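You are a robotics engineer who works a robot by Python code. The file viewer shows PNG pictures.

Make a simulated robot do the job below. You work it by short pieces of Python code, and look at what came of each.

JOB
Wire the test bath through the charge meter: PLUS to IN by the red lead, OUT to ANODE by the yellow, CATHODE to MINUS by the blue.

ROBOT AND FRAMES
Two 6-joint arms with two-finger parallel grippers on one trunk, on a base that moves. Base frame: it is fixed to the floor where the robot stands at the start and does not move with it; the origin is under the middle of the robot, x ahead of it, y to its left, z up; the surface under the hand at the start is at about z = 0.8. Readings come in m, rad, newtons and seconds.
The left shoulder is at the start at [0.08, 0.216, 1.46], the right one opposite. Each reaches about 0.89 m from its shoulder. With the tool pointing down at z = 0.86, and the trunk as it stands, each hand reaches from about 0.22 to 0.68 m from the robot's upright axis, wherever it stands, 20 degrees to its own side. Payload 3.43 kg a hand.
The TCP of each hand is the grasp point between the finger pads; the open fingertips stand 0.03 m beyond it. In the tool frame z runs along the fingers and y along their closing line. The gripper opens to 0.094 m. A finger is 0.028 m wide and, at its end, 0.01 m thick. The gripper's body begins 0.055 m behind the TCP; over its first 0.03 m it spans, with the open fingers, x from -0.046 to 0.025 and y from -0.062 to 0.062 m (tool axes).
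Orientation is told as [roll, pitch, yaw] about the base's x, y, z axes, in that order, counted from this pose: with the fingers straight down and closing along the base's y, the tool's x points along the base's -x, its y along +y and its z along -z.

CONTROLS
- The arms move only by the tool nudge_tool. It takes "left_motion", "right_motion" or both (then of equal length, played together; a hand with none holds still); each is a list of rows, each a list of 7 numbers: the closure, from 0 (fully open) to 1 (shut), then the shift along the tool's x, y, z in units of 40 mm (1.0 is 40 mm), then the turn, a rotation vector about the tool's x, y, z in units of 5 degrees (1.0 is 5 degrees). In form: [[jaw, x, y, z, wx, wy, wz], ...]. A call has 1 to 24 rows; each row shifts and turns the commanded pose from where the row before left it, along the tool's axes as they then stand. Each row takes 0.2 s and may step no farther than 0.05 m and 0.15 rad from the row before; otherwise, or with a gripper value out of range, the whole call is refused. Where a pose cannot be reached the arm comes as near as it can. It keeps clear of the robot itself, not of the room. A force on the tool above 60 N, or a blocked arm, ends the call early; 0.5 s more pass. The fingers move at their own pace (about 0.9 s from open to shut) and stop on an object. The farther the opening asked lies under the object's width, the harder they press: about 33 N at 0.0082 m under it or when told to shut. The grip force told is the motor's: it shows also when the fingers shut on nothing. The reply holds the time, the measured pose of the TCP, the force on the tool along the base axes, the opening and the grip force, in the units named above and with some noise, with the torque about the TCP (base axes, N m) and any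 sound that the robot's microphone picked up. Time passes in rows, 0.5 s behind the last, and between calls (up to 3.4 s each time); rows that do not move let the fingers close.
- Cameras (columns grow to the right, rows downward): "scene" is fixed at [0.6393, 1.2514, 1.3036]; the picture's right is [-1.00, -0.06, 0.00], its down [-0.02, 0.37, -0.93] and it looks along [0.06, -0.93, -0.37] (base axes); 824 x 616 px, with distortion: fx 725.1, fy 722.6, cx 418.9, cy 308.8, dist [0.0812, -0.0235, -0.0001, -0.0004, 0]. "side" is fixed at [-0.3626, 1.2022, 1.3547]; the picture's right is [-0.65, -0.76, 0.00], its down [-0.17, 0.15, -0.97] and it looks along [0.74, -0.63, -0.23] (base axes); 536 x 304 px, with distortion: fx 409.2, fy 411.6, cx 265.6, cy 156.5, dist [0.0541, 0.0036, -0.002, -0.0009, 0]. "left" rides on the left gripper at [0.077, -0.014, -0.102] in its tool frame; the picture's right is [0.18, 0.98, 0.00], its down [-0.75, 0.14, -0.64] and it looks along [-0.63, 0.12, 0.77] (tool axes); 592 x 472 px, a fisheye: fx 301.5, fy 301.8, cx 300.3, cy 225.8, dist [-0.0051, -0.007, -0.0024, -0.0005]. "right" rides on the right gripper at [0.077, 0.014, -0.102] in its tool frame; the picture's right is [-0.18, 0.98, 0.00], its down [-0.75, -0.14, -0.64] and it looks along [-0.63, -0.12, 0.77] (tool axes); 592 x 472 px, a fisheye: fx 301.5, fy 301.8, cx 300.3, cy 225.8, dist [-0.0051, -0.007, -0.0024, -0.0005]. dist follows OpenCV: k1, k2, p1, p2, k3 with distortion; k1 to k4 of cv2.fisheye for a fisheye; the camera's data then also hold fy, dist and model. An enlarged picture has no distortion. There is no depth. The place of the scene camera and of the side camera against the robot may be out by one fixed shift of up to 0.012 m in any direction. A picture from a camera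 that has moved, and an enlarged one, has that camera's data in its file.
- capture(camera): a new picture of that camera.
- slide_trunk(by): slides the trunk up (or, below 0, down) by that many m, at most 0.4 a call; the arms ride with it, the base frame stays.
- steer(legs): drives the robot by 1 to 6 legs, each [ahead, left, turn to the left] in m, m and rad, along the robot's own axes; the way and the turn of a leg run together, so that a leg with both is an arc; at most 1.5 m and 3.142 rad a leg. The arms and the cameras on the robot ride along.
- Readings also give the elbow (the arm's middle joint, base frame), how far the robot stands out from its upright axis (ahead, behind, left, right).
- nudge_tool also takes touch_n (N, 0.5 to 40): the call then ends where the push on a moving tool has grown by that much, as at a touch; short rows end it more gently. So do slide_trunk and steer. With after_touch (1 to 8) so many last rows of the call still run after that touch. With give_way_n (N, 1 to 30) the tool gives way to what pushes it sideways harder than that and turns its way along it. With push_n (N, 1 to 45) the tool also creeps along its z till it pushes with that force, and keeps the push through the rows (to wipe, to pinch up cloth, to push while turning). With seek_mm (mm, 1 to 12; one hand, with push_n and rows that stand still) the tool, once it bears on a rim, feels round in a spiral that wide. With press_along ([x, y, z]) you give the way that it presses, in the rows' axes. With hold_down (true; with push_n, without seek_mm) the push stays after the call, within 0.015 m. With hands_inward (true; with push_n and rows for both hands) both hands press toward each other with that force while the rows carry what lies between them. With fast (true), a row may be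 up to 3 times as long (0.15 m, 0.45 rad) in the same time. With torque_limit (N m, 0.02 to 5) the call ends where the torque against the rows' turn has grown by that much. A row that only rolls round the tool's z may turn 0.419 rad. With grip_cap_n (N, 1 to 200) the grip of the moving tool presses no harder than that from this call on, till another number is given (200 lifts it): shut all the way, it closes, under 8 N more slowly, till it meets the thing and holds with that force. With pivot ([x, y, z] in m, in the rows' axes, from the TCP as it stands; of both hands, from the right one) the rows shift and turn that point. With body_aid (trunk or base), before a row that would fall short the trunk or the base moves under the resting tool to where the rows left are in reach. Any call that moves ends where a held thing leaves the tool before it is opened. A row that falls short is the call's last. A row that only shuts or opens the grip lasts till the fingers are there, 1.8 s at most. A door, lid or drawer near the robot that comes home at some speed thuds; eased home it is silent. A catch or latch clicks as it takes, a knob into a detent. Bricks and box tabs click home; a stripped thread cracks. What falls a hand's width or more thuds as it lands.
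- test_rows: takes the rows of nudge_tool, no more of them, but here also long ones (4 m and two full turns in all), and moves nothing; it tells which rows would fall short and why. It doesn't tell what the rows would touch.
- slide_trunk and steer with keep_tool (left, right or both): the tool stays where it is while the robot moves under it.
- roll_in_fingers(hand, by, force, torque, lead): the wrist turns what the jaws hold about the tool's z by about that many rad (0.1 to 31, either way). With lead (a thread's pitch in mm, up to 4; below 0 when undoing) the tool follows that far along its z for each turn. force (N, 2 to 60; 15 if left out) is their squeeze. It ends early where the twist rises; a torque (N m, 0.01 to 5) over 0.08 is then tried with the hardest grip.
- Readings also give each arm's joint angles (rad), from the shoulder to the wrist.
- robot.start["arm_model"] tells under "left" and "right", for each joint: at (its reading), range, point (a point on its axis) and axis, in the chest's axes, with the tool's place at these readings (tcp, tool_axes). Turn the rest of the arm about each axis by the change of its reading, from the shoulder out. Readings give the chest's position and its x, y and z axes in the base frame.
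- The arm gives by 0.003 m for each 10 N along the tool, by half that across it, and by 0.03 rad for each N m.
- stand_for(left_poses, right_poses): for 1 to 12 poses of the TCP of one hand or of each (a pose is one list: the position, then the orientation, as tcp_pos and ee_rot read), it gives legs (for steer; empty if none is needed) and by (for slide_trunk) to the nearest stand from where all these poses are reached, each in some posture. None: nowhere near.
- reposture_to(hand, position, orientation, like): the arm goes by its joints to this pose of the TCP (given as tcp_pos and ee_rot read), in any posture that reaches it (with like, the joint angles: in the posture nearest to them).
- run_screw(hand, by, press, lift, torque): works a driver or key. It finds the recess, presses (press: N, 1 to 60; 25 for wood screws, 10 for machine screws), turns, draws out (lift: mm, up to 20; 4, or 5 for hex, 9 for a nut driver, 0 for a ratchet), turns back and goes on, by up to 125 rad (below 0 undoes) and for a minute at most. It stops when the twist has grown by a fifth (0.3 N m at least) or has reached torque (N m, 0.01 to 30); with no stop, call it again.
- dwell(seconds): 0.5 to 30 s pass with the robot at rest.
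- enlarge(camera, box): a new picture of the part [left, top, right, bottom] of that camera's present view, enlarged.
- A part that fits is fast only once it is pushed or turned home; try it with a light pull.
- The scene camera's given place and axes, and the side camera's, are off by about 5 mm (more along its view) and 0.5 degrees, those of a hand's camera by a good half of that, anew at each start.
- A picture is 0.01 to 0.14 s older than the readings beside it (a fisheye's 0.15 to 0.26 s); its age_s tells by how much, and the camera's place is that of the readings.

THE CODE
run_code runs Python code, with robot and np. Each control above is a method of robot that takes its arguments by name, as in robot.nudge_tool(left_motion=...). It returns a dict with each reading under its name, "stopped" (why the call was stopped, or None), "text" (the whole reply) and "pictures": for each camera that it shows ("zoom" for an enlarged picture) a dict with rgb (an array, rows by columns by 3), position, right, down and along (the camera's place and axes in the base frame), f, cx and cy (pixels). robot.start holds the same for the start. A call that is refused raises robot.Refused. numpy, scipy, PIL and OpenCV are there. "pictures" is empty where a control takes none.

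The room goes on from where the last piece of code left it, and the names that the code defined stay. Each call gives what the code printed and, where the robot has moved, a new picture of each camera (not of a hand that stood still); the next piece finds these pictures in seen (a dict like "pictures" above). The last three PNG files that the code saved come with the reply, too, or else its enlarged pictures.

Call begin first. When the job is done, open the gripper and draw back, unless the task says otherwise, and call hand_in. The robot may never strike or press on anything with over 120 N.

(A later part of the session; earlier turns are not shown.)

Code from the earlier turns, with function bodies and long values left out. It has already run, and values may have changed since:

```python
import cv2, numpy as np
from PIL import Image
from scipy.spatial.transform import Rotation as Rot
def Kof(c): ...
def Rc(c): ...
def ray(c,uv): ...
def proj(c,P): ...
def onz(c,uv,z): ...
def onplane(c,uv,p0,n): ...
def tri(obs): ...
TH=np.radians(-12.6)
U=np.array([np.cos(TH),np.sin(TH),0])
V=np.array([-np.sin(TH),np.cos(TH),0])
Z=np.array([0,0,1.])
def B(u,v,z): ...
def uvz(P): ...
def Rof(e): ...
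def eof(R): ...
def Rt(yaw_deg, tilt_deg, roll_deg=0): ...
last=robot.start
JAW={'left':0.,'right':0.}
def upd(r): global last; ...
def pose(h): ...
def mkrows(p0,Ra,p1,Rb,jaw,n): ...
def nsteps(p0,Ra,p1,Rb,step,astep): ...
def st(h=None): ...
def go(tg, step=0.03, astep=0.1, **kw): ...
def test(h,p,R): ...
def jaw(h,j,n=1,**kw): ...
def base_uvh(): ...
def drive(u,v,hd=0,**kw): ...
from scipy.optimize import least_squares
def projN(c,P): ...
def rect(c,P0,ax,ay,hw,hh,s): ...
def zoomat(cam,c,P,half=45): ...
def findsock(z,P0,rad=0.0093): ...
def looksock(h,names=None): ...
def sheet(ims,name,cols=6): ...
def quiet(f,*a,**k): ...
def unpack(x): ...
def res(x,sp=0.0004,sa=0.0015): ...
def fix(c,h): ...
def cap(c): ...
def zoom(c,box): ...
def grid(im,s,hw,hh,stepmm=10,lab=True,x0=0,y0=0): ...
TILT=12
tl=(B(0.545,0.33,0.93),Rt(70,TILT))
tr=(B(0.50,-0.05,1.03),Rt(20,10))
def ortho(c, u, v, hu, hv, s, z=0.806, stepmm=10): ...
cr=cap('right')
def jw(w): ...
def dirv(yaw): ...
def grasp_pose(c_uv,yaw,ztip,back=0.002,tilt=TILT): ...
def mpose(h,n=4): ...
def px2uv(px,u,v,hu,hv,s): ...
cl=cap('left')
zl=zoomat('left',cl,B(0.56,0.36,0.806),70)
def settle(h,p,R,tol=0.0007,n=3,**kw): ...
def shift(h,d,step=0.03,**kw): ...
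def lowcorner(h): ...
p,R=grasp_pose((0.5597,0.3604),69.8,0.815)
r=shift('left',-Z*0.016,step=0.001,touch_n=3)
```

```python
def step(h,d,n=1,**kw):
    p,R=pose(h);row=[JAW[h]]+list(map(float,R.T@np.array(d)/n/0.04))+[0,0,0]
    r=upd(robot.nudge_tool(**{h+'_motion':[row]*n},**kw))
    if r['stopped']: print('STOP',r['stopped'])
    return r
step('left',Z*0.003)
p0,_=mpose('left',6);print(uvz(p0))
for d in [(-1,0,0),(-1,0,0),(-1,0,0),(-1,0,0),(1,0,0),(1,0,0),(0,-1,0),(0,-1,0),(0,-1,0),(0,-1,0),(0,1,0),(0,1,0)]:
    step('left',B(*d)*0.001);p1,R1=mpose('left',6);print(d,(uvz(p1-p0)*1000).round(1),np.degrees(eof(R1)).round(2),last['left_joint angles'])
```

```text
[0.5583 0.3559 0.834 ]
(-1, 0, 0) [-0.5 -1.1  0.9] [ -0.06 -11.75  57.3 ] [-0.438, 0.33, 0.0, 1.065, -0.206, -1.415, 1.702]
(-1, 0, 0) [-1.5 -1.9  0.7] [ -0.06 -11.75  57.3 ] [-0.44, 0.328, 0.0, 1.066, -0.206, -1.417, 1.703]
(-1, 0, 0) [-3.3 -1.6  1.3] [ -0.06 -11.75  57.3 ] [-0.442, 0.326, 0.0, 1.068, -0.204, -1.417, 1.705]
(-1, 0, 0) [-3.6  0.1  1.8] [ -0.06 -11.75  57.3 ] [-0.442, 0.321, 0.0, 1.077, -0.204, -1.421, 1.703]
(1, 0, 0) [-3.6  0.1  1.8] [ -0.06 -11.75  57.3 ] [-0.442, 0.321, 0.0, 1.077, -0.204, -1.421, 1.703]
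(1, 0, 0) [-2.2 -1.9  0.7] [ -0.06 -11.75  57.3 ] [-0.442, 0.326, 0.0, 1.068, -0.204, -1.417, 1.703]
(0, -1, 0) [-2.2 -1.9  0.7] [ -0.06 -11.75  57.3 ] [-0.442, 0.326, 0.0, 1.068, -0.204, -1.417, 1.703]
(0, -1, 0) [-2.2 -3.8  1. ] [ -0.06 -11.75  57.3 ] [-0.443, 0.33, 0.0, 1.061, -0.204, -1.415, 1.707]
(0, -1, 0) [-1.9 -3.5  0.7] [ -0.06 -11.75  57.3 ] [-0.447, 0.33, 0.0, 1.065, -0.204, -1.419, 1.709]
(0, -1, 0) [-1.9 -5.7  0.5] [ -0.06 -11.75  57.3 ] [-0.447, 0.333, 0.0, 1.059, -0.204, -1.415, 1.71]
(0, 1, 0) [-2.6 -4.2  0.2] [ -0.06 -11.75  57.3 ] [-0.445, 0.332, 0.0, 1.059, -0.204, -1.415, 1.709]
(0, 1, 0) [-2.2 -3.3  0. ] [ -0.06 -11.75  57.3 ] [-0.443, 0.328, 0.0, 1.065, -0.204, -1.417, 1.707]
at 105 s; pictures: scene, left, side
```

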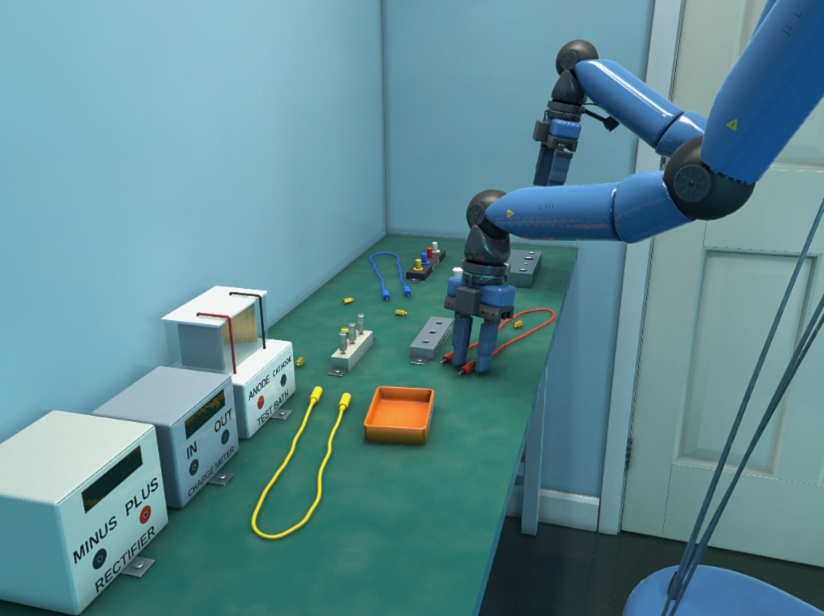

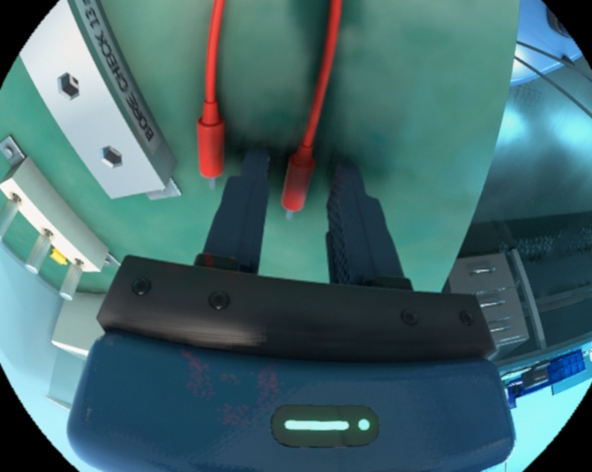

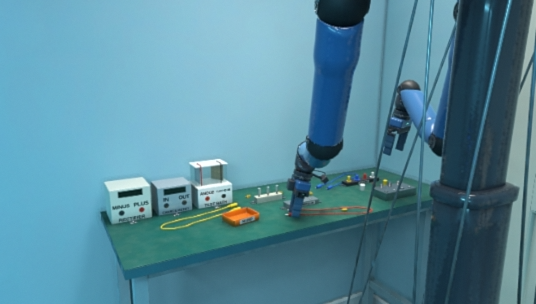

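```python
CMD={h:pose(h) for h in ('left','right')}
def sync(h=None):
    for k in ([h] if h else ['left','right']): CMD[k]=pose(k)
def go(tg,step=0.03,astep=0.1,**kw):
    T={}
    for h,(p,R) in tg.items():
        p0,Ra=CMD[h];pm,Rm=pose(h)
        if np.linalg.norm(pm-p0)>0.006 or Rot.from_matrix(Rm.T@Ra).magnitude()>0.03:
            print('note: resync',h,(uvz(pm-p0)*1000).round(1));p0,Ra=pm,Rm
        T[h]=(p0,Ra,p0 if p is None else np.array(p,float),Ra if R is None else R)
    n=max(nsteps(*t,step,astep) for t in T.values())
    rows={h:mkrows(*t,JAW[h],n) for h,t in T.items()}
    for i in range(0,n,24):
        r=upd(robot.nudge_tool(**{h+'_motion':rows[h][i:i+24] for h in rows},**kw))
        if r['stopped']:
            print('STOP:',r['stopped'])
            for h in T: sync(h)
            return r
    for h in T: CMD[h]=(T[h][2],T[h][3])
    return r
def shift(h,d,step=0.03,**kw):
    p,R=CMD[h];return go({h:(p+d,R)},step=step,**kw)
_drive=drive
def drive(*a,**k):
    r=_drive(*a,**k);upd(robot.dwell(seconds=0.5));sync();return r
shift('left',-Z*0.0008)
r=jaw('left',1.0);r=jaw('left',1.0,3);st('left');print(lowcorner('left'))
shift('left',Z*0.02-dirv(70)*0.003,step=0.005);st('left')
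zl=zoom('left',[230,110,370,250]);zs=zoom('scene',[420,310,530,392])
```

```text
left uvz [0.5564 0.3535 0.8332] rpy [ -0.1 -11.7  69.9] F [0.1, -0.4, -0.2] w 0.0106 g 33.0 q [-0.442, 0.328, 0.0, 1.063, -0.204, -1.415, 1.705] elb [0.27 0.45 1.13]
[0.5538 0.3463 0.801 ]
left uvz [0.556  0.3498 0.8561] rpy [ -0.1 -11.7  69.9] F [0.1, 0.0, 0.0] w 0.0106 g 32.3 q [-0.45, 0.311, 0.0, 1.155, -0.202, -1.491, 1.698] elb [0.26 0.45 1.13]
at 108 s; pictures: scene, left, side, 315_zoom.png, 316_zoom.png
```

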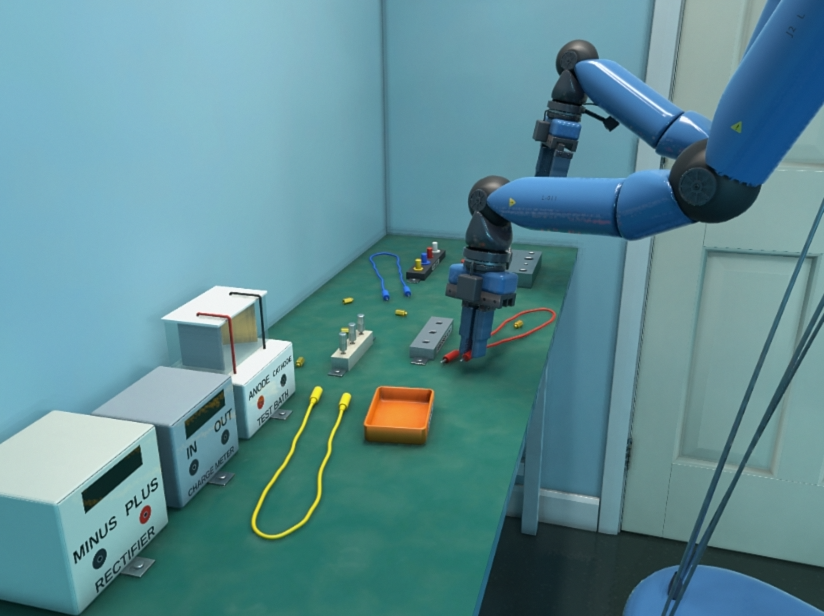

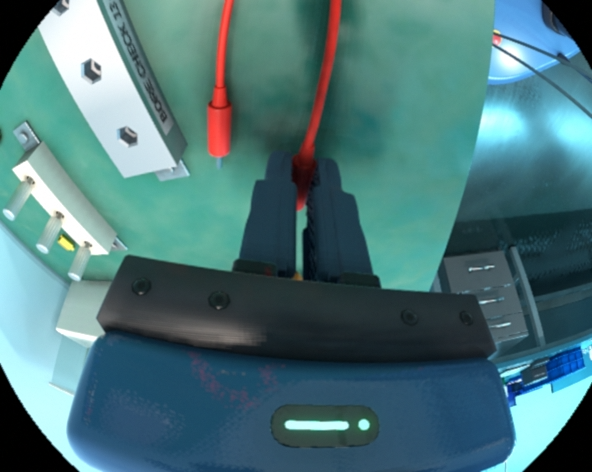

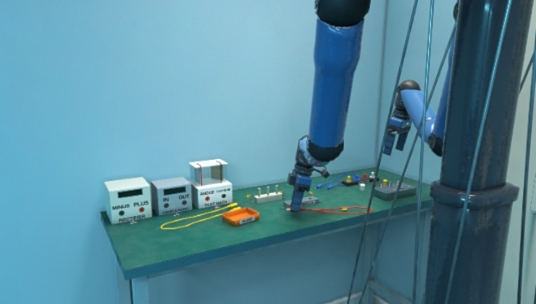

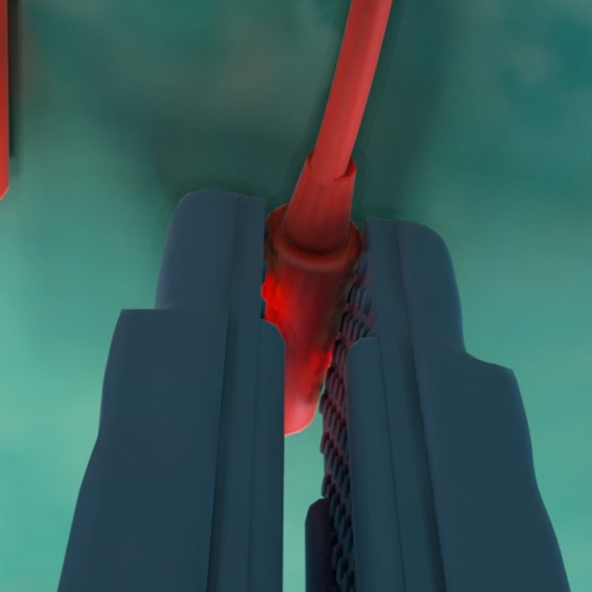

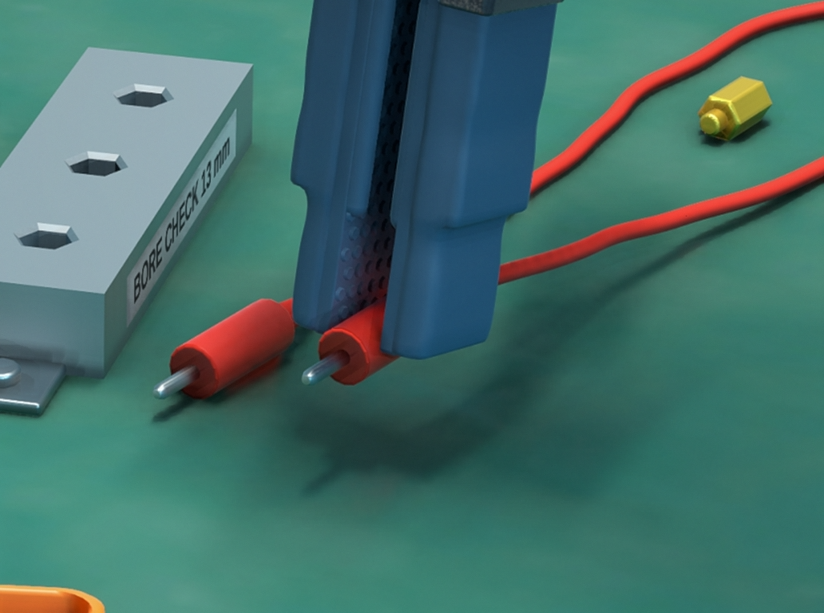

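```python
go({'left':(B(0.51,0.345,0.90),Rt(75,TILT))},step=0.01);st('left')
a=zoom('scene',[420,270,600,405])
go({'left':(B(0.42,0.345,0.92),Rt(80,TILT))},step=0.01);st('left')
b=zoom('scene',[420,270,600,405])
```

```text
left uvz [0.5103 0.3445 0.9034] rpy [ -0.2 -11.9  75.1] F [0.9, 0.5, -0.7] w 0.0106 g 32.7 q [-0.511, 0.188, 0.0, 1.477, -0.206, -1.712, 1.808] elb [0.22 0.46 1.11]
left uvz [0.4189 0.3452 0.9219] rpy [ -0.2 -12.   80.3] F [-0.4, -0.9, -0.4] w 0.0106 g 32.6 q [-0.634, -0.01, 0.0, 1.775, -0.194, -1.854, 1.998] elb [0.16 0.5  1.1 ]
at 112 s; pictures: scene, left, side, 319_zoom.png, 321_zoom.png
```

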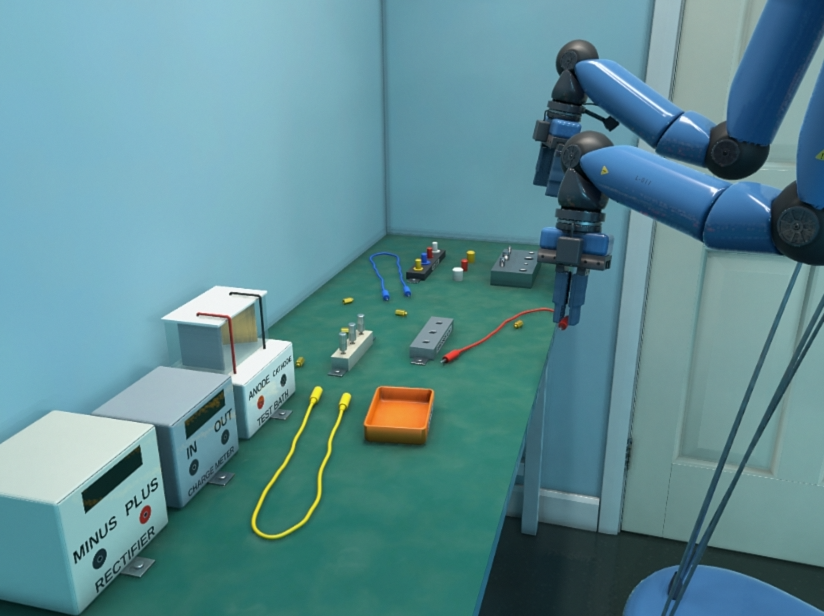

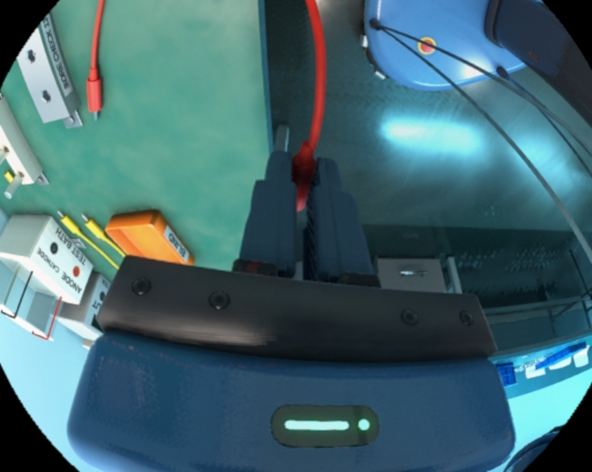

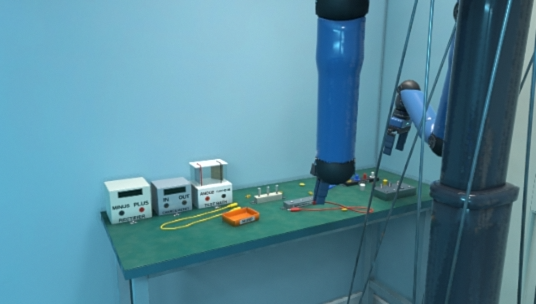

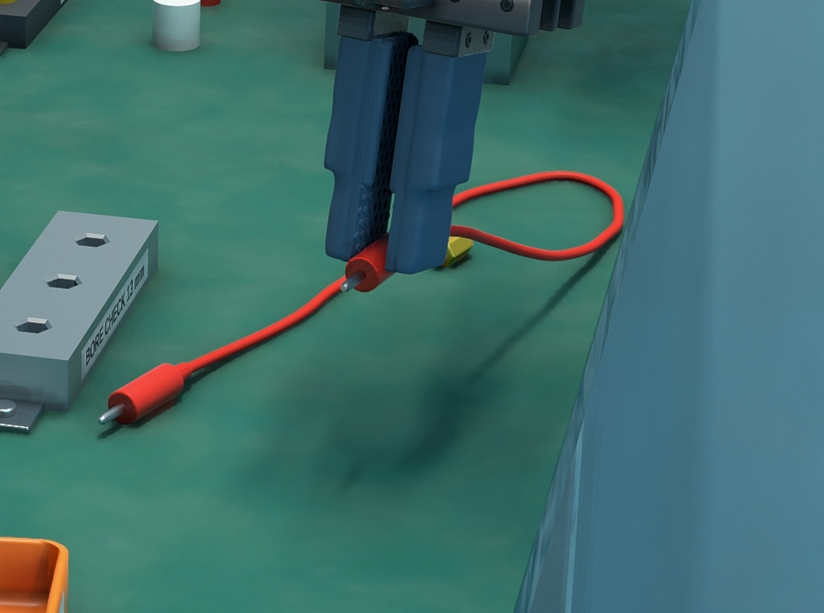

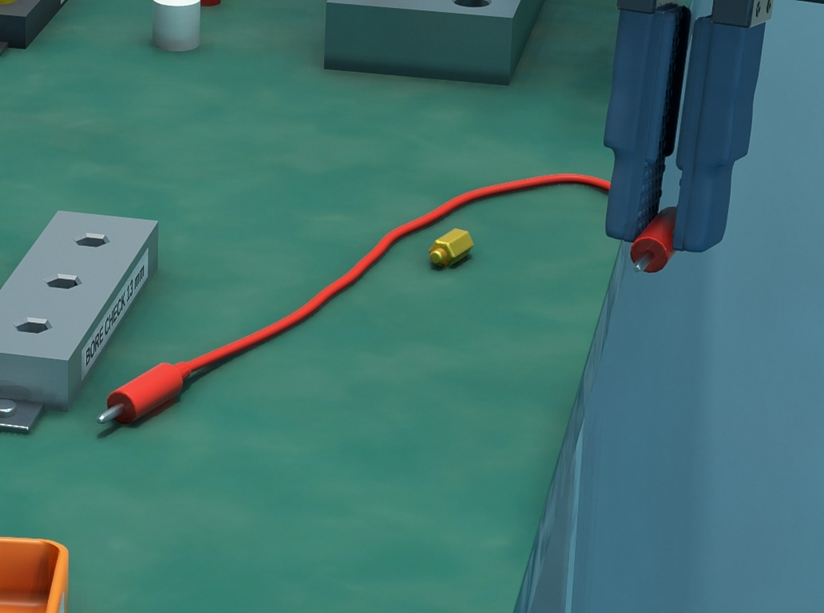

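```python
drive(0.05,0.21,22,keep_tool='left');st()
p,R=grasp_pose((0.596,0.331),70,0.87)
print(test('right',p,R))
```

```text
left uvz [0.4197 0.3463 0.9216] rpy [ -0.3 -12.1  80.2] F [-0.3, -0.7, -0.5] w 0.0109 g 33.7 q [-0.735, 0.099, 0.0, 1.648, -0.213, -1.773, 1.709] elb [0.11 0.42 1.1 ]
right uvz [0.6026 0.0607 1.0306] rpy [  0.  -10.   42.9] F [0.9, 0.4, -0.7] w 0.094 g 0.0 q [0.393, 0.117, 0.0, 1.983, 0.131, -1.97, -0.698] elb [0.28 0.04 1.1 ]
base uv [0.0489 0.2099] hd 21.7 chest z 1.4597 out [0.495, 0.38, 0.349, 0.412] t 118.5
every row is in reach
at 119 s; pictures: scene, right, side
```

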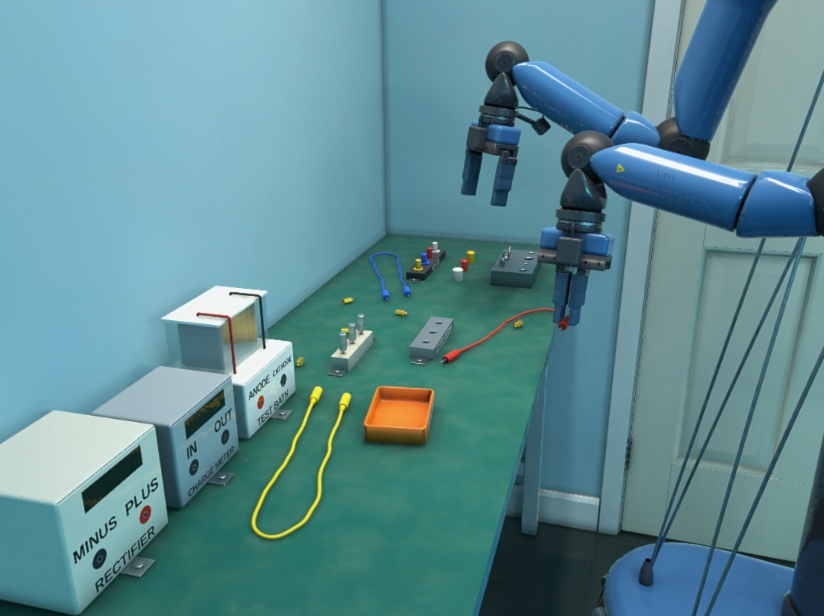

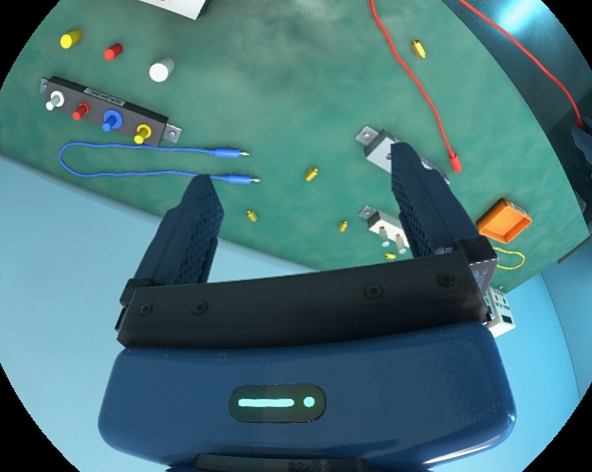

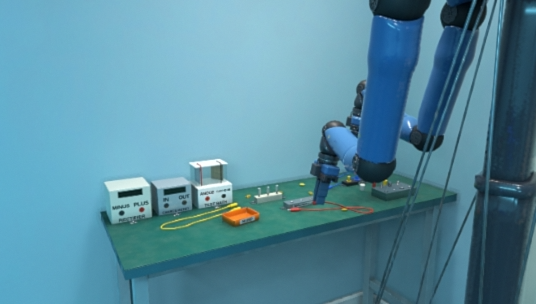

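```python
REF={'blue':fix(seen['right'],'right')}
jaw('right',jw(0.022))
p,R=grasp_pose((0.596,0.331),70,0.87)
go({'right':(p+Z*0.05,R)},step=0.02)
p,R=grasp_pose((0.593,0.325),70,0.835)
go({'right':(p,R)},step=0.01);upd(robot.dwell(seconds=0.5));st()
cr=cap('right');zr=zoomat('right',cr,B(0.60,0.33,0.806),70)
Image.fromarray(zr['rgb']).save('z.png')
Image.fromarray(ortho(zr,0.60,0.33,0.05,0.05,8000,z=0.807)).save('o2.png')
```

```text
left uvz [0.4197 0.3463 0.9216] rpy [ -0.3 -12.1  80.2] F [0.5, 0.0, -1.6] w 0.0109 g 33.1 q [-0.735, 0.099, 0.0, 1.648, -0.213, -1.773, 1.709] elb [0.11 0.42 1.1 ]
right uvz [0.5899 0.3163 0.8652] rpy [  0.  -12.   69.8] F [-0.3, 0.0, 0.4] w 0.0218 g 0.1 q [-0.187, 0.248, 0.0, 1.274, 0.129, -1.354, -0.665] elb [0.31 0.11 1.12]
base uv [0.0489 0.2099] hd 21.7 chest z 1.4597 out [0.586, 0.38, 0.349, 0.378] t 125.7
at 126 s; pictures: scene, right, side, z.png, o2.png
```

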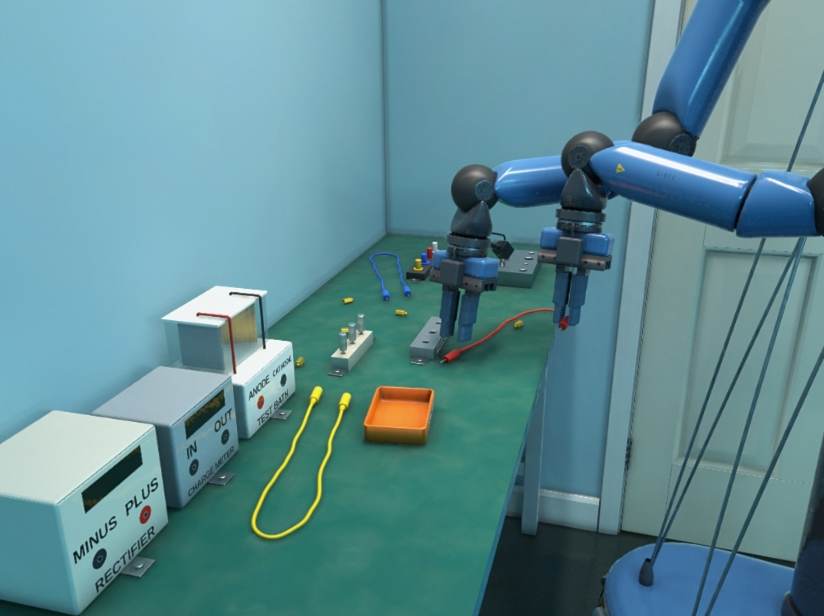

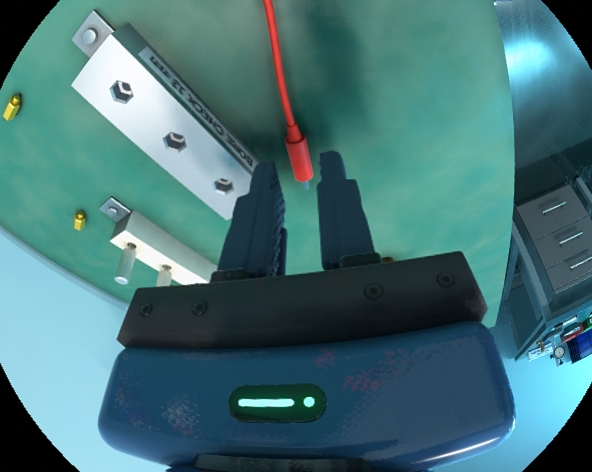

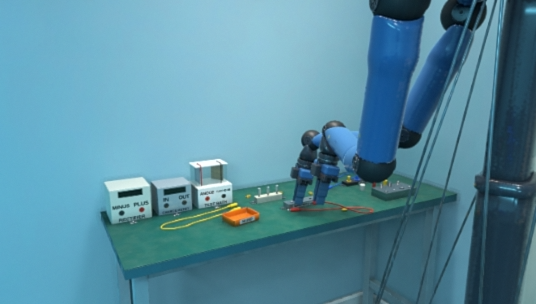

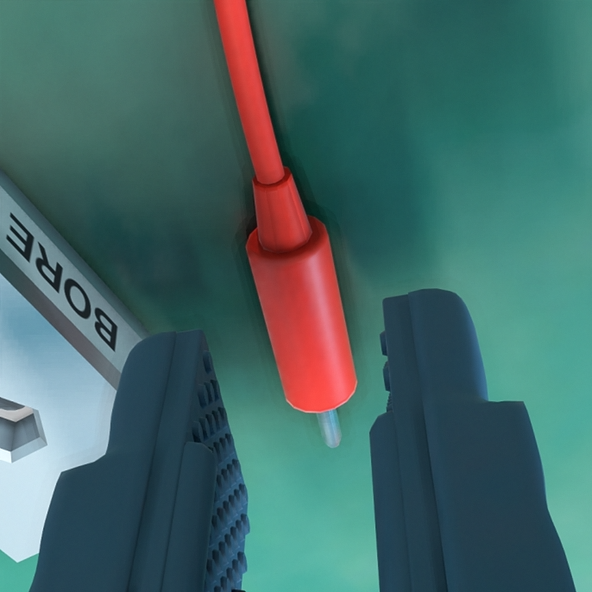

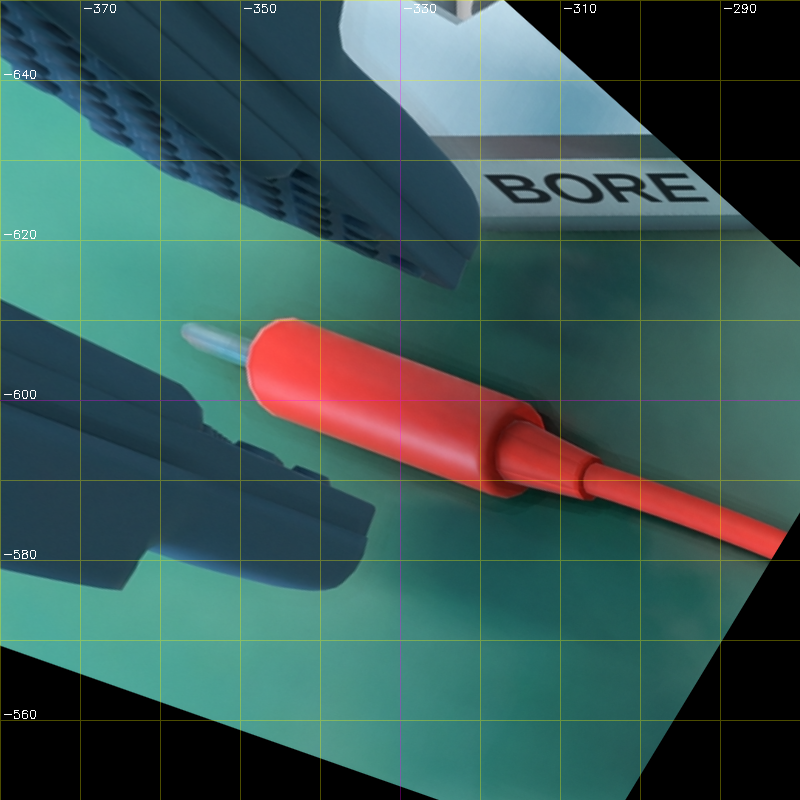

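```python
def overlay(h,z,pts,col=(255,255,0),im=None):
    p,R=pose(h);im=z['rgb'].copy() if im is None else im
    for q in pts:
        uv=proj(z,p+R@np.array(q));cv2.circle(im,(int(round(uv[0])),int(round(uv[1]))),3,col,-1)
    return im
def toolview(h,z,tilt=TILT,hw=0.04,s=9000,dz=0.0):
    # top view in the plane of the plug axis, centred on the nominal plug centre; up = forward
    p,R=pose(h);f=R@np.array([-np.cos(np.radians(tilt)),0,np.sin(np.radians(tilt))]);l=R[:,1]
    c=p+R[:,2]*0.03+f*0.002;c[2]=0.807+dz
    return grid(rect(z,c,-l,-f,hw,hw,s),s,hw,hw,5)
jaw('right',jw(0.018))
p,R=grasp_pose((0.5985,0.3304),69.8,0.819)
go({'right':(p,R)},step=0.003,touch_n=4);upd(robot.dwell(seconds=0.5));st('right');print(uvz(p))
cr=cap('right');zr=zoomat('right',cr,B(0.60,0.33,0.806),60)
w=last['right_width']/2
Image.fromarray(overlay('right',zr,[(0.014,w,0.03),(0.014,-w,0.03),(0.014,w,0.0),(0.014,-w,0.0),(-0.014,w,0.03),(-0.014,-w,0.03)])).save('z.png')
Image.fromarray(toolview('right',zr)).save('o2.png')
```

```text
right uvz [0.5948 0.3234 0.8494] rpy [  0.  -12.   69.8] F [0.2, 0.6, 0.3] w 0.0176 g 0.1 q [-0.192, 0.283, 0.0, 1.175, 0.131, -1.29, -0.668] elb [0.32 0.11 1.12]
[0.5957 0.3227 0.8483]
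at 129 s; pictures: scene, right, side, z.png, o2.png
```

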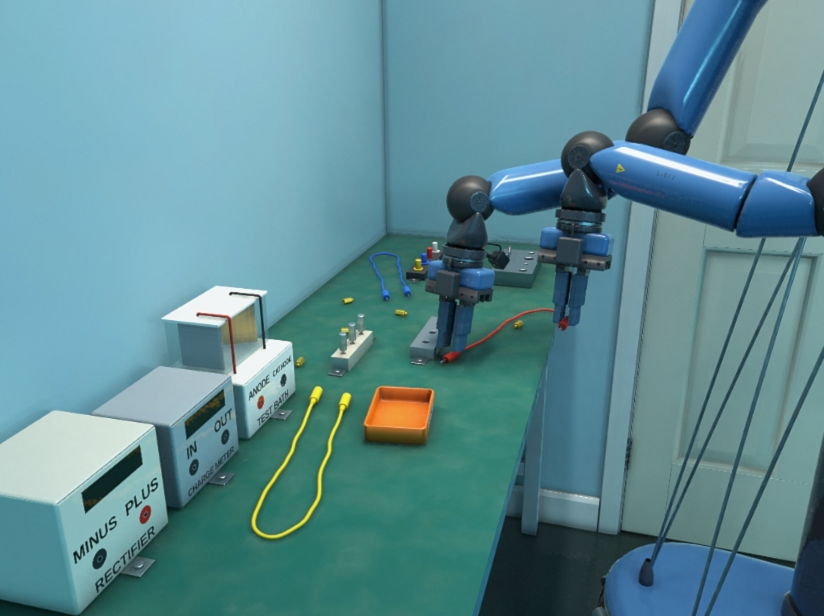

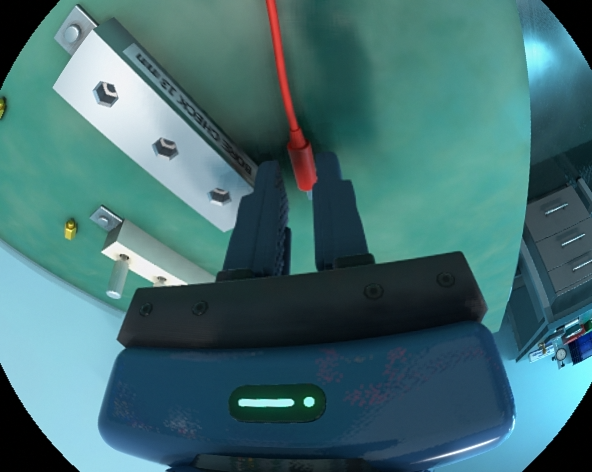

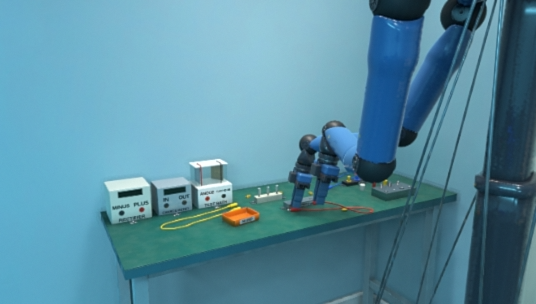

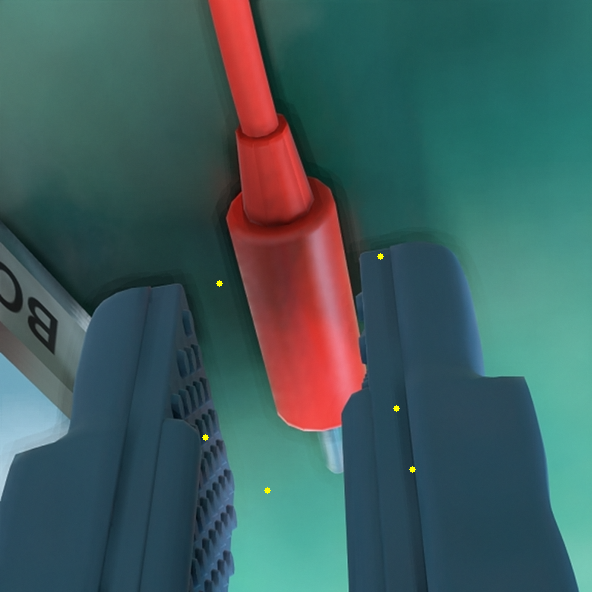

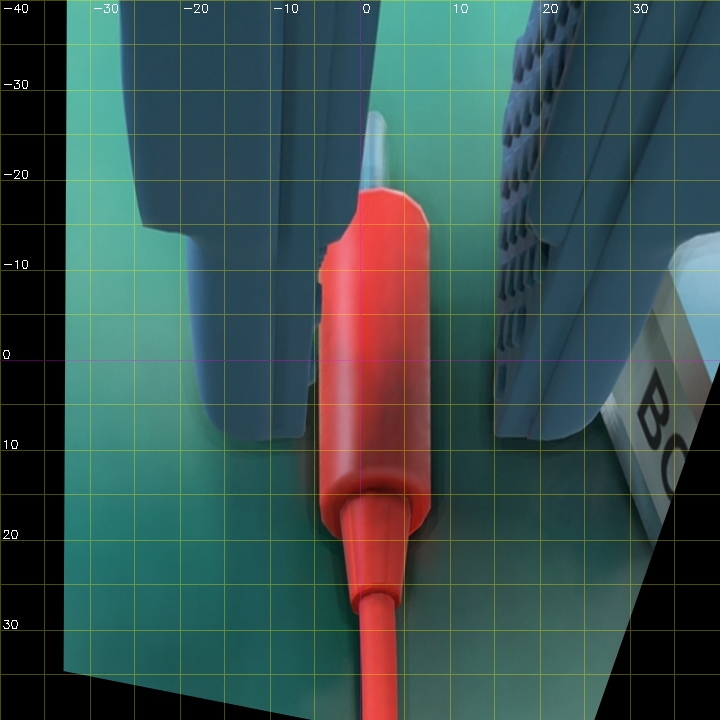

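```python
p,R=CMD['right']
shift('right',R[:,1]*0.002)
r=shift('right',-Z*0.019,step=0.001,touch_n=3);st('right');print(lowcorner('right'))
zr=zoom('right',[240,110,360,230]);zs=zoom('scene',[400,310,510,392])
```

```text
STOP: stopped in row 20 (right hand): the force on the tool changed by as much as was asked; the commanded pose now lies on the row's line, as far along as the tool got
right uvz [0.5923 0.3242 0.8315] rpy [  0.  -12.   69.8] F [-0.9, 1.2, 0.5] w 0.0176 g 0.1 q [-0.195, 0.291, 0.0, 1.11, 0.133, -1.234, -0.674] elb [0.32 0.12 1.12]
STOPPED stopped in row 20 (right hand): the force on the tool changed by as much as was asked; the commanded pose now lies on the row's line, as far along as the tool got
[0.5898 0.3172 0.7992]
at 134 s; pictures: scene, right, side, 342_zoom.png, 343_zoom.png
```

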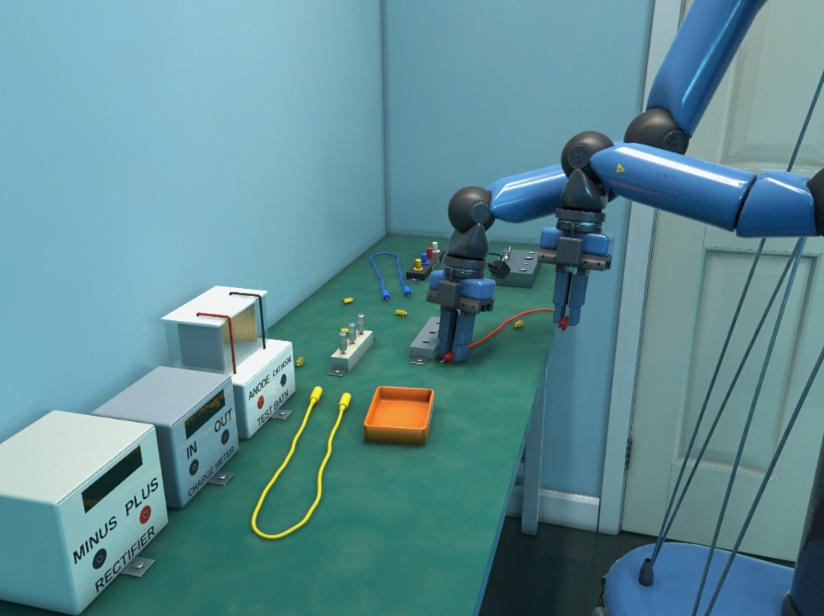

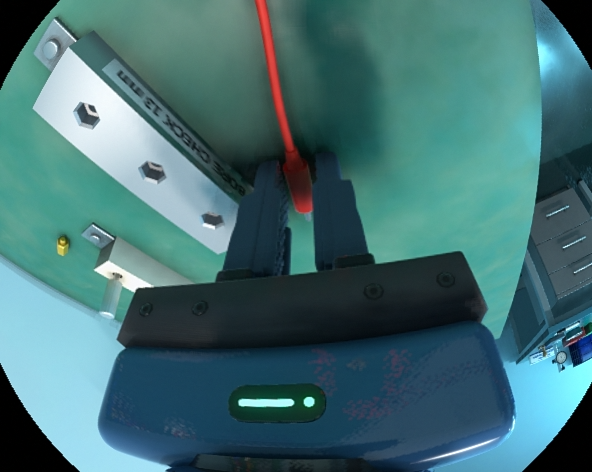

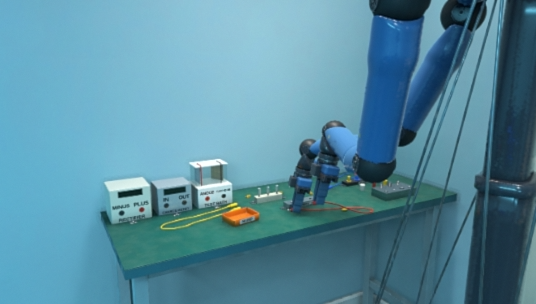

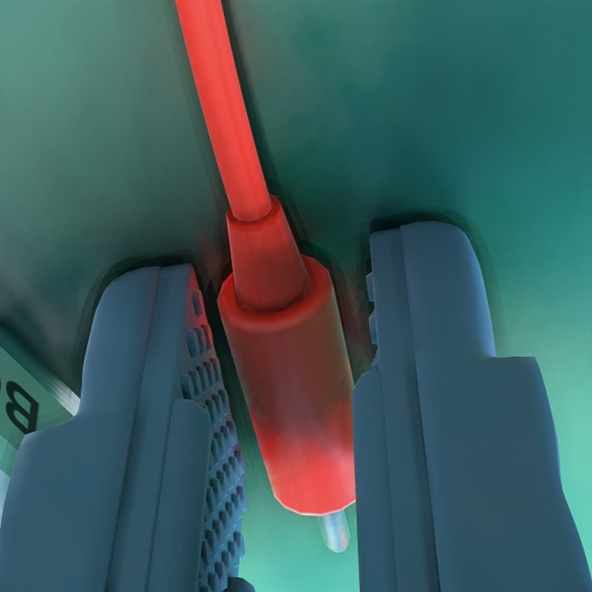

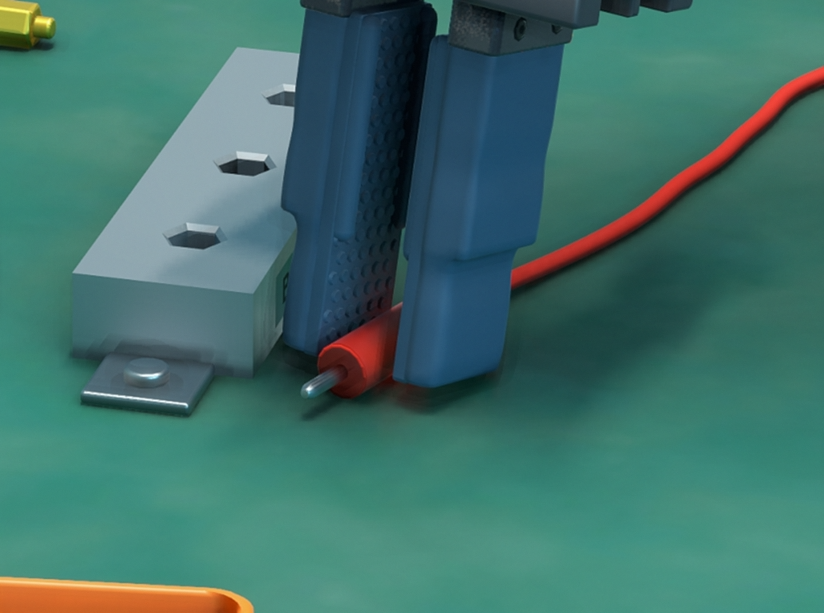

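```python
shift('right',Z*0.001)
jaw('right',1.0);jaw('right',1.0,3);st('right')
shift('right',Z*0.04-dirv(70)*0.012-U*0.003,step=0.005);st('right')
AM=robot.start['arm_model']
def fk(h,q):
    m=AM[h];R=np.eye(3);t=np.zeros(3);pts=[]
    for i in range(7):
        a=np.array(m['axis'][i]);c=np.array(m['point'][i]);pts.append(R@c+t)
        if np.linalg.norm(a)<.5: continue
        Ri=Rot.from_rotvec(a/np.linalg.norm(a)*(q[i]-m['at'][i])).as_matrix()
        t=R@(c-Ri@c)+t;R=R@Ri
    return R@np.array(m['tcp'])+t,R@np.array(m['tool_axes']).T,np.array(pts)
def ik(h,p,R,base=None,q0=None,cz=None):
    u,v,hd=base if base is not None else (*base_uvh()[:2],np.degrees(base_uvh()[2]))
    C=Rot.from_euler('z',TH+np.radians(hd)).as_matrix();o=B(u,v,cz or last['chest position'][2])
    q0=np.array(last[h+'_joint angles'] if q0 is None else q0)
    def f(q):
        a,Ra,_=fk(h,q);return np.concatenate([C@a+o-p,0.3*Rot.from_matrix((C@Ra).T@R).as_rotvec(),[q[2]]])
    s=least_squares(f,q0);rg=np.array(AM[h]['range']);mg=np.minimum(s.x-rg[:,0],rg[:,1]-s.x);mg[2]=9
    pts=fk(h,s.x)[2]@C.T+o
    return s.x,mg.min(),np.linalg.norm(s.fun),pts
def segd(a,b,c,d):
    t=np.linspace(0,1,15)[:,None];return np.linalg.norm((a+(b-a)*t)[:,None]-(c+(d-c)*t)[None],axis=2).min()
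def plan(l,r,base=None):
    out=[];S={}
    for h,a in (('left',l),('right',r)):
        p,R=B(*a[:3]),Rt(*a[3:]);q,mg,e,pts=ik(h,p,R,base)
        cam=p+R@np.array([0.085,-0.014 if h=='left' else 0.014,-0.11])
        S[h]=[(pts[1],pts[3],.06),(pts[3],pts[5],.05),(pts[5],p-R[:,2]*.08,.045),(p-R[:,2]*.08-R[:,1]*.045,p-R[:,2]*.08+R[:,1]*.045,.03),(p-R[:,2]*.05,p+R[:,2]*.02,.022),(p-R[:,2]*.13,cam,.02)]
        out.append(f"{h} q{q.round(2)} margin {mg:.2f} err {e:.3f}")
    d=min(segd(a[0],a[1],b[0],b[1])-a[2]-b[2] for a in S['left'] for b in S['right'])
    print(' | '.join(out),'gap %.3f'%d)
print(ik('left',*pose('left'))[0],last['left_joint angles'])
for base in [None,(-0.03,0.12,5)]:
    plan((0.42,0.345,0.92,80,12),(0.585,0.31,0.872,70,12),base)
    plan((0.41,0.29,0.97,75,15),(0.585,0.26,0.96,70,15),base)
    plan((0.42,0.24,1.06,55,25),(0.58,0.15,1.06,55,25),base)
    plan((0.44,0.20,1.16,30,40),(0.57,0.04,1.16,30,40),base)
zs=zoom('scene',[420,270,600,405])
```

```text
right uvz [0.5926 0.324  0.834 ] rpy [  0.  -12.   69.8] F [0.4, -0.7, 0.2] w 0.011 g 32.3 q [-0.197, 0.291, 0.0, 1.114, 0.133, -1.237, -0.67] elb [0.32 0.11 1.12]
right uvz [0.5857 0.3121 0.8726] rpy [  0.  -12.   69.8] F [0.0, -0.5, -0.9] w 0.011 g 33.4 q [-0.183, 0.225, 0.0, 1.332, 0.129, -1.391, -0.663] elb [0.3  0.1  1.12]
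[-0.7326  0.0998 -0.      1.6467 -0.2139 -1.7749  1.7115] [-0.735, 0.099, 0.0, 1.648, -0.213, -1.773, 1.709]
left q[-0.73  0.1  -0.    1.64 -0.21 -1.77  1.71] margin 0.23 err 0.000 | right q[-0.18  0.23  0.    1.33  0.13 -1.39 -0.67] margin 0.62 err 0.000 gap 0.017
left q[-0.9   0.15  0.    1.72 -0.27 -1.93  1.74] margin 0.07 err 0.000 | right q[-0.06  0.14  0.    1.71  0.18 -1.66 -0.75] margin 0.35 err 0.000 gap 0.004
left q[-1.07  0.27 -0.    1.83 -0.5  -2.07  1.4 ] margin -0.07 err 0.000 | right q[ 0.26  0.03  0.    2.14  0.33 -1.85 -0.7 ] margin 0.16 err 0.000 gap 0.010
left q[-1.2   0.34 -0.    1.97 -0.76 -1.99  0.91] margin 0.01 err 0.000 | right q[ 0.63 -0.02 -0.    2.47  0.49 -1.87 -0.49] margin 0.10 err 0.000 gap 0.039
left q[-0.19  0.08 -0.    1.67 -0.21 -1.73  1.46] margin 0.28 err 0.000 | right q[-0.53  0.9   0.    0.22  0.14 -0.89 -0.67] margin 0.18 err 0.040 gap 0.018
left q[-0.36  0.08 -0.    1.81 -0.28 -1.89  1.5 ] margin 0.12 err 0.000 | right q[-0.45  0.71  0.    0.81  0.17 -1.32 -0.71] margin 0.69 err 0.000 gap 0.013
left q[-0.56  0.16 -0.    1.98 -0.48 -2.02  1.19] margin -0.01 err 0.000 | right q[-0.26  0.44  0.    1.56  0.25 -1.63 -0.55] margin 0.37 err 0.000 gap 0.034
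left q[-0.7   0.22 -0.    2.16 -0.68 -1.94  0.74] margin 0.06 err 0.000 | right q[-0.07  0.29 -0.    2.05  0.23 -1.67 -0.26] margin 0.34 err 0.000 gap 0.058
at 138 s; pictures: scene, right, side, 349_zoom.png
```

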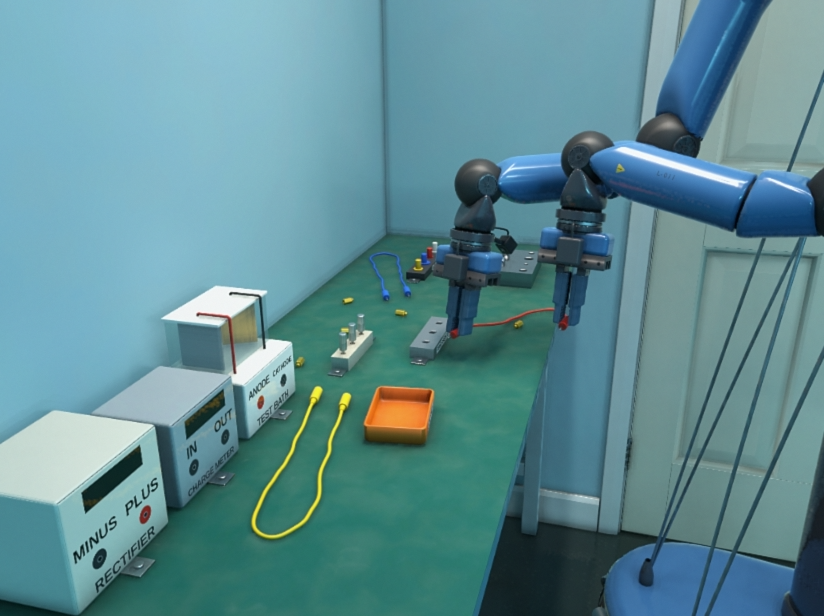

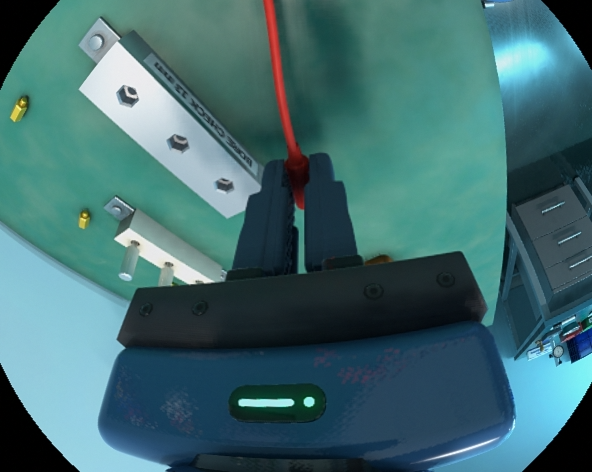

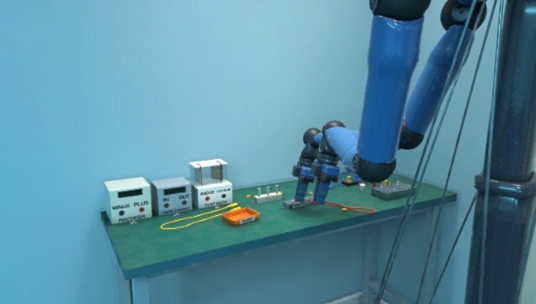

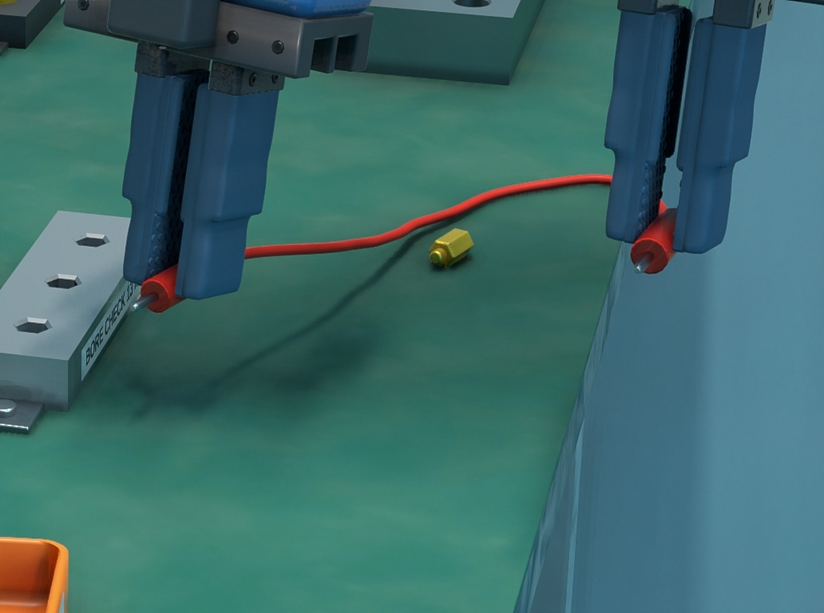

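```python
stages=[((0.42,0.315,0.96,72,15,-8),(0.59,0.24,0.96,65,15,0)),
        ((0.42,0.27,1.02,60,22,-15),(0.585,0.14,1.04,55,22,0)),
        ((0.43,0.23,1.08,45,30,-18),(0.58,0.07,1.10,45,30,0)),
        ((0.45,0.22,1.17,30,42,-15),(0.58,0.04,1.17,30,42,0))]
for l,r in stages: plan(l,r)
def go2(l,r,**kw):
    tg={}
    if l is not None: tg['left']=(B(*l[:3]),Rt(*l[3:]))
    if r is not None: tg['right']=(B(*r[:3]),Rt(*r[3:]))
    return go(tg,**kw)
for l,r in stages[:2]:
    rr=go2(l,r,step=0.008,astep=0.04);st()
    zoom('scene',[440,200,640,350])
    if rr['stopped']: break
```

```text
left q[-0.84  0.06  0.    1.81 -0.28 -1.75  1.63] margin 0.26 err 0.000 | right q[-0.02  0.12  0.    1.73  0.18 -1.66 -0.71] margin 0.35 err 0.000 gap 0.045
left q[-0.99  0.06 -0.    1.96 -0.4  -1.76  1.48] margin 0.25 err 0.000 | right q[ 0.27  0.03  0.    2.08  0.3  -1.84 -0.73] margin 0.17 err 0.000 gap 0.059
left q[-1.09  0.11 -0.    2.05 -0.47 -1.74  1.23] margin 0.27 err 0.000 | right q[ 0.51  0.02 -0.    2.27  0.44 -1.91 -0.69] margin 0.09 err 0.000 gap 0.061
left q[-1.11  0.21 -0.    2.17 -0.58 -1.78  0.86] margin 0.22 err 0.000 | right q[ 0.64  0.01  0.    2.46  0.51 -1.86 -0.48] margin 0.11 err 0.000 gap 0.078
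left uvz [0.419  0.3146 0.9593] rpy [ -8.  -14.9  71.8] F [-0.1, 0.7, 0.7] w 0.0109 g 32.5 q [-0.845, 0.056, 0.0, 1.805, -0.281, -1.749, 1.632] elb [0.1  0.41 1.1 ]
right uvz [0.5901 0.2406 0.9601] rpy [ -0.  -15.   65.3] F [-0.1, 0.2, 0.1] w 0.011 g 32.9 q [-0.014, 0.119, 0.0, 1.737, 0.176, -1.66, -0.707] elb [0.28 0.07 1.1 ]
base uv [0.0489 0.2099] hd 21.7 chest z 1.4597 out [0.554, 0.38, 0.349, 0.378] t 141.2
left uvz [0.4188 0.2699 1.0174] rpy [-14.9 -21.9  59.8] F [0.3, 0.4, -0.9] w 0.0109 g 33.0 q [-0.995, 0.052, 0.0, 1.96, -0.398, -1.752, 1.48] elb [0.09 0.41 1.1 ]
right uvz [0.5854 0.1404 1.0402] rpy [  0.2 -22.1  55.1] F [0.0, 1.5, -0.9] w 0.011 g 33.2 q [0.274, 0.031, 0.0, 2.082, 0.3, -1.841, -0.733] elb [0.25 0.04 1.1 ]
base uv [0.0489 0.2099] hd 21.7 chest z 1.4597 out [0.499, 0.38, 0.349, 0.378] t 145.1
at 145 s; pictures: scene, right, left, side, 352_zoom.png, 354_zoom.png
```

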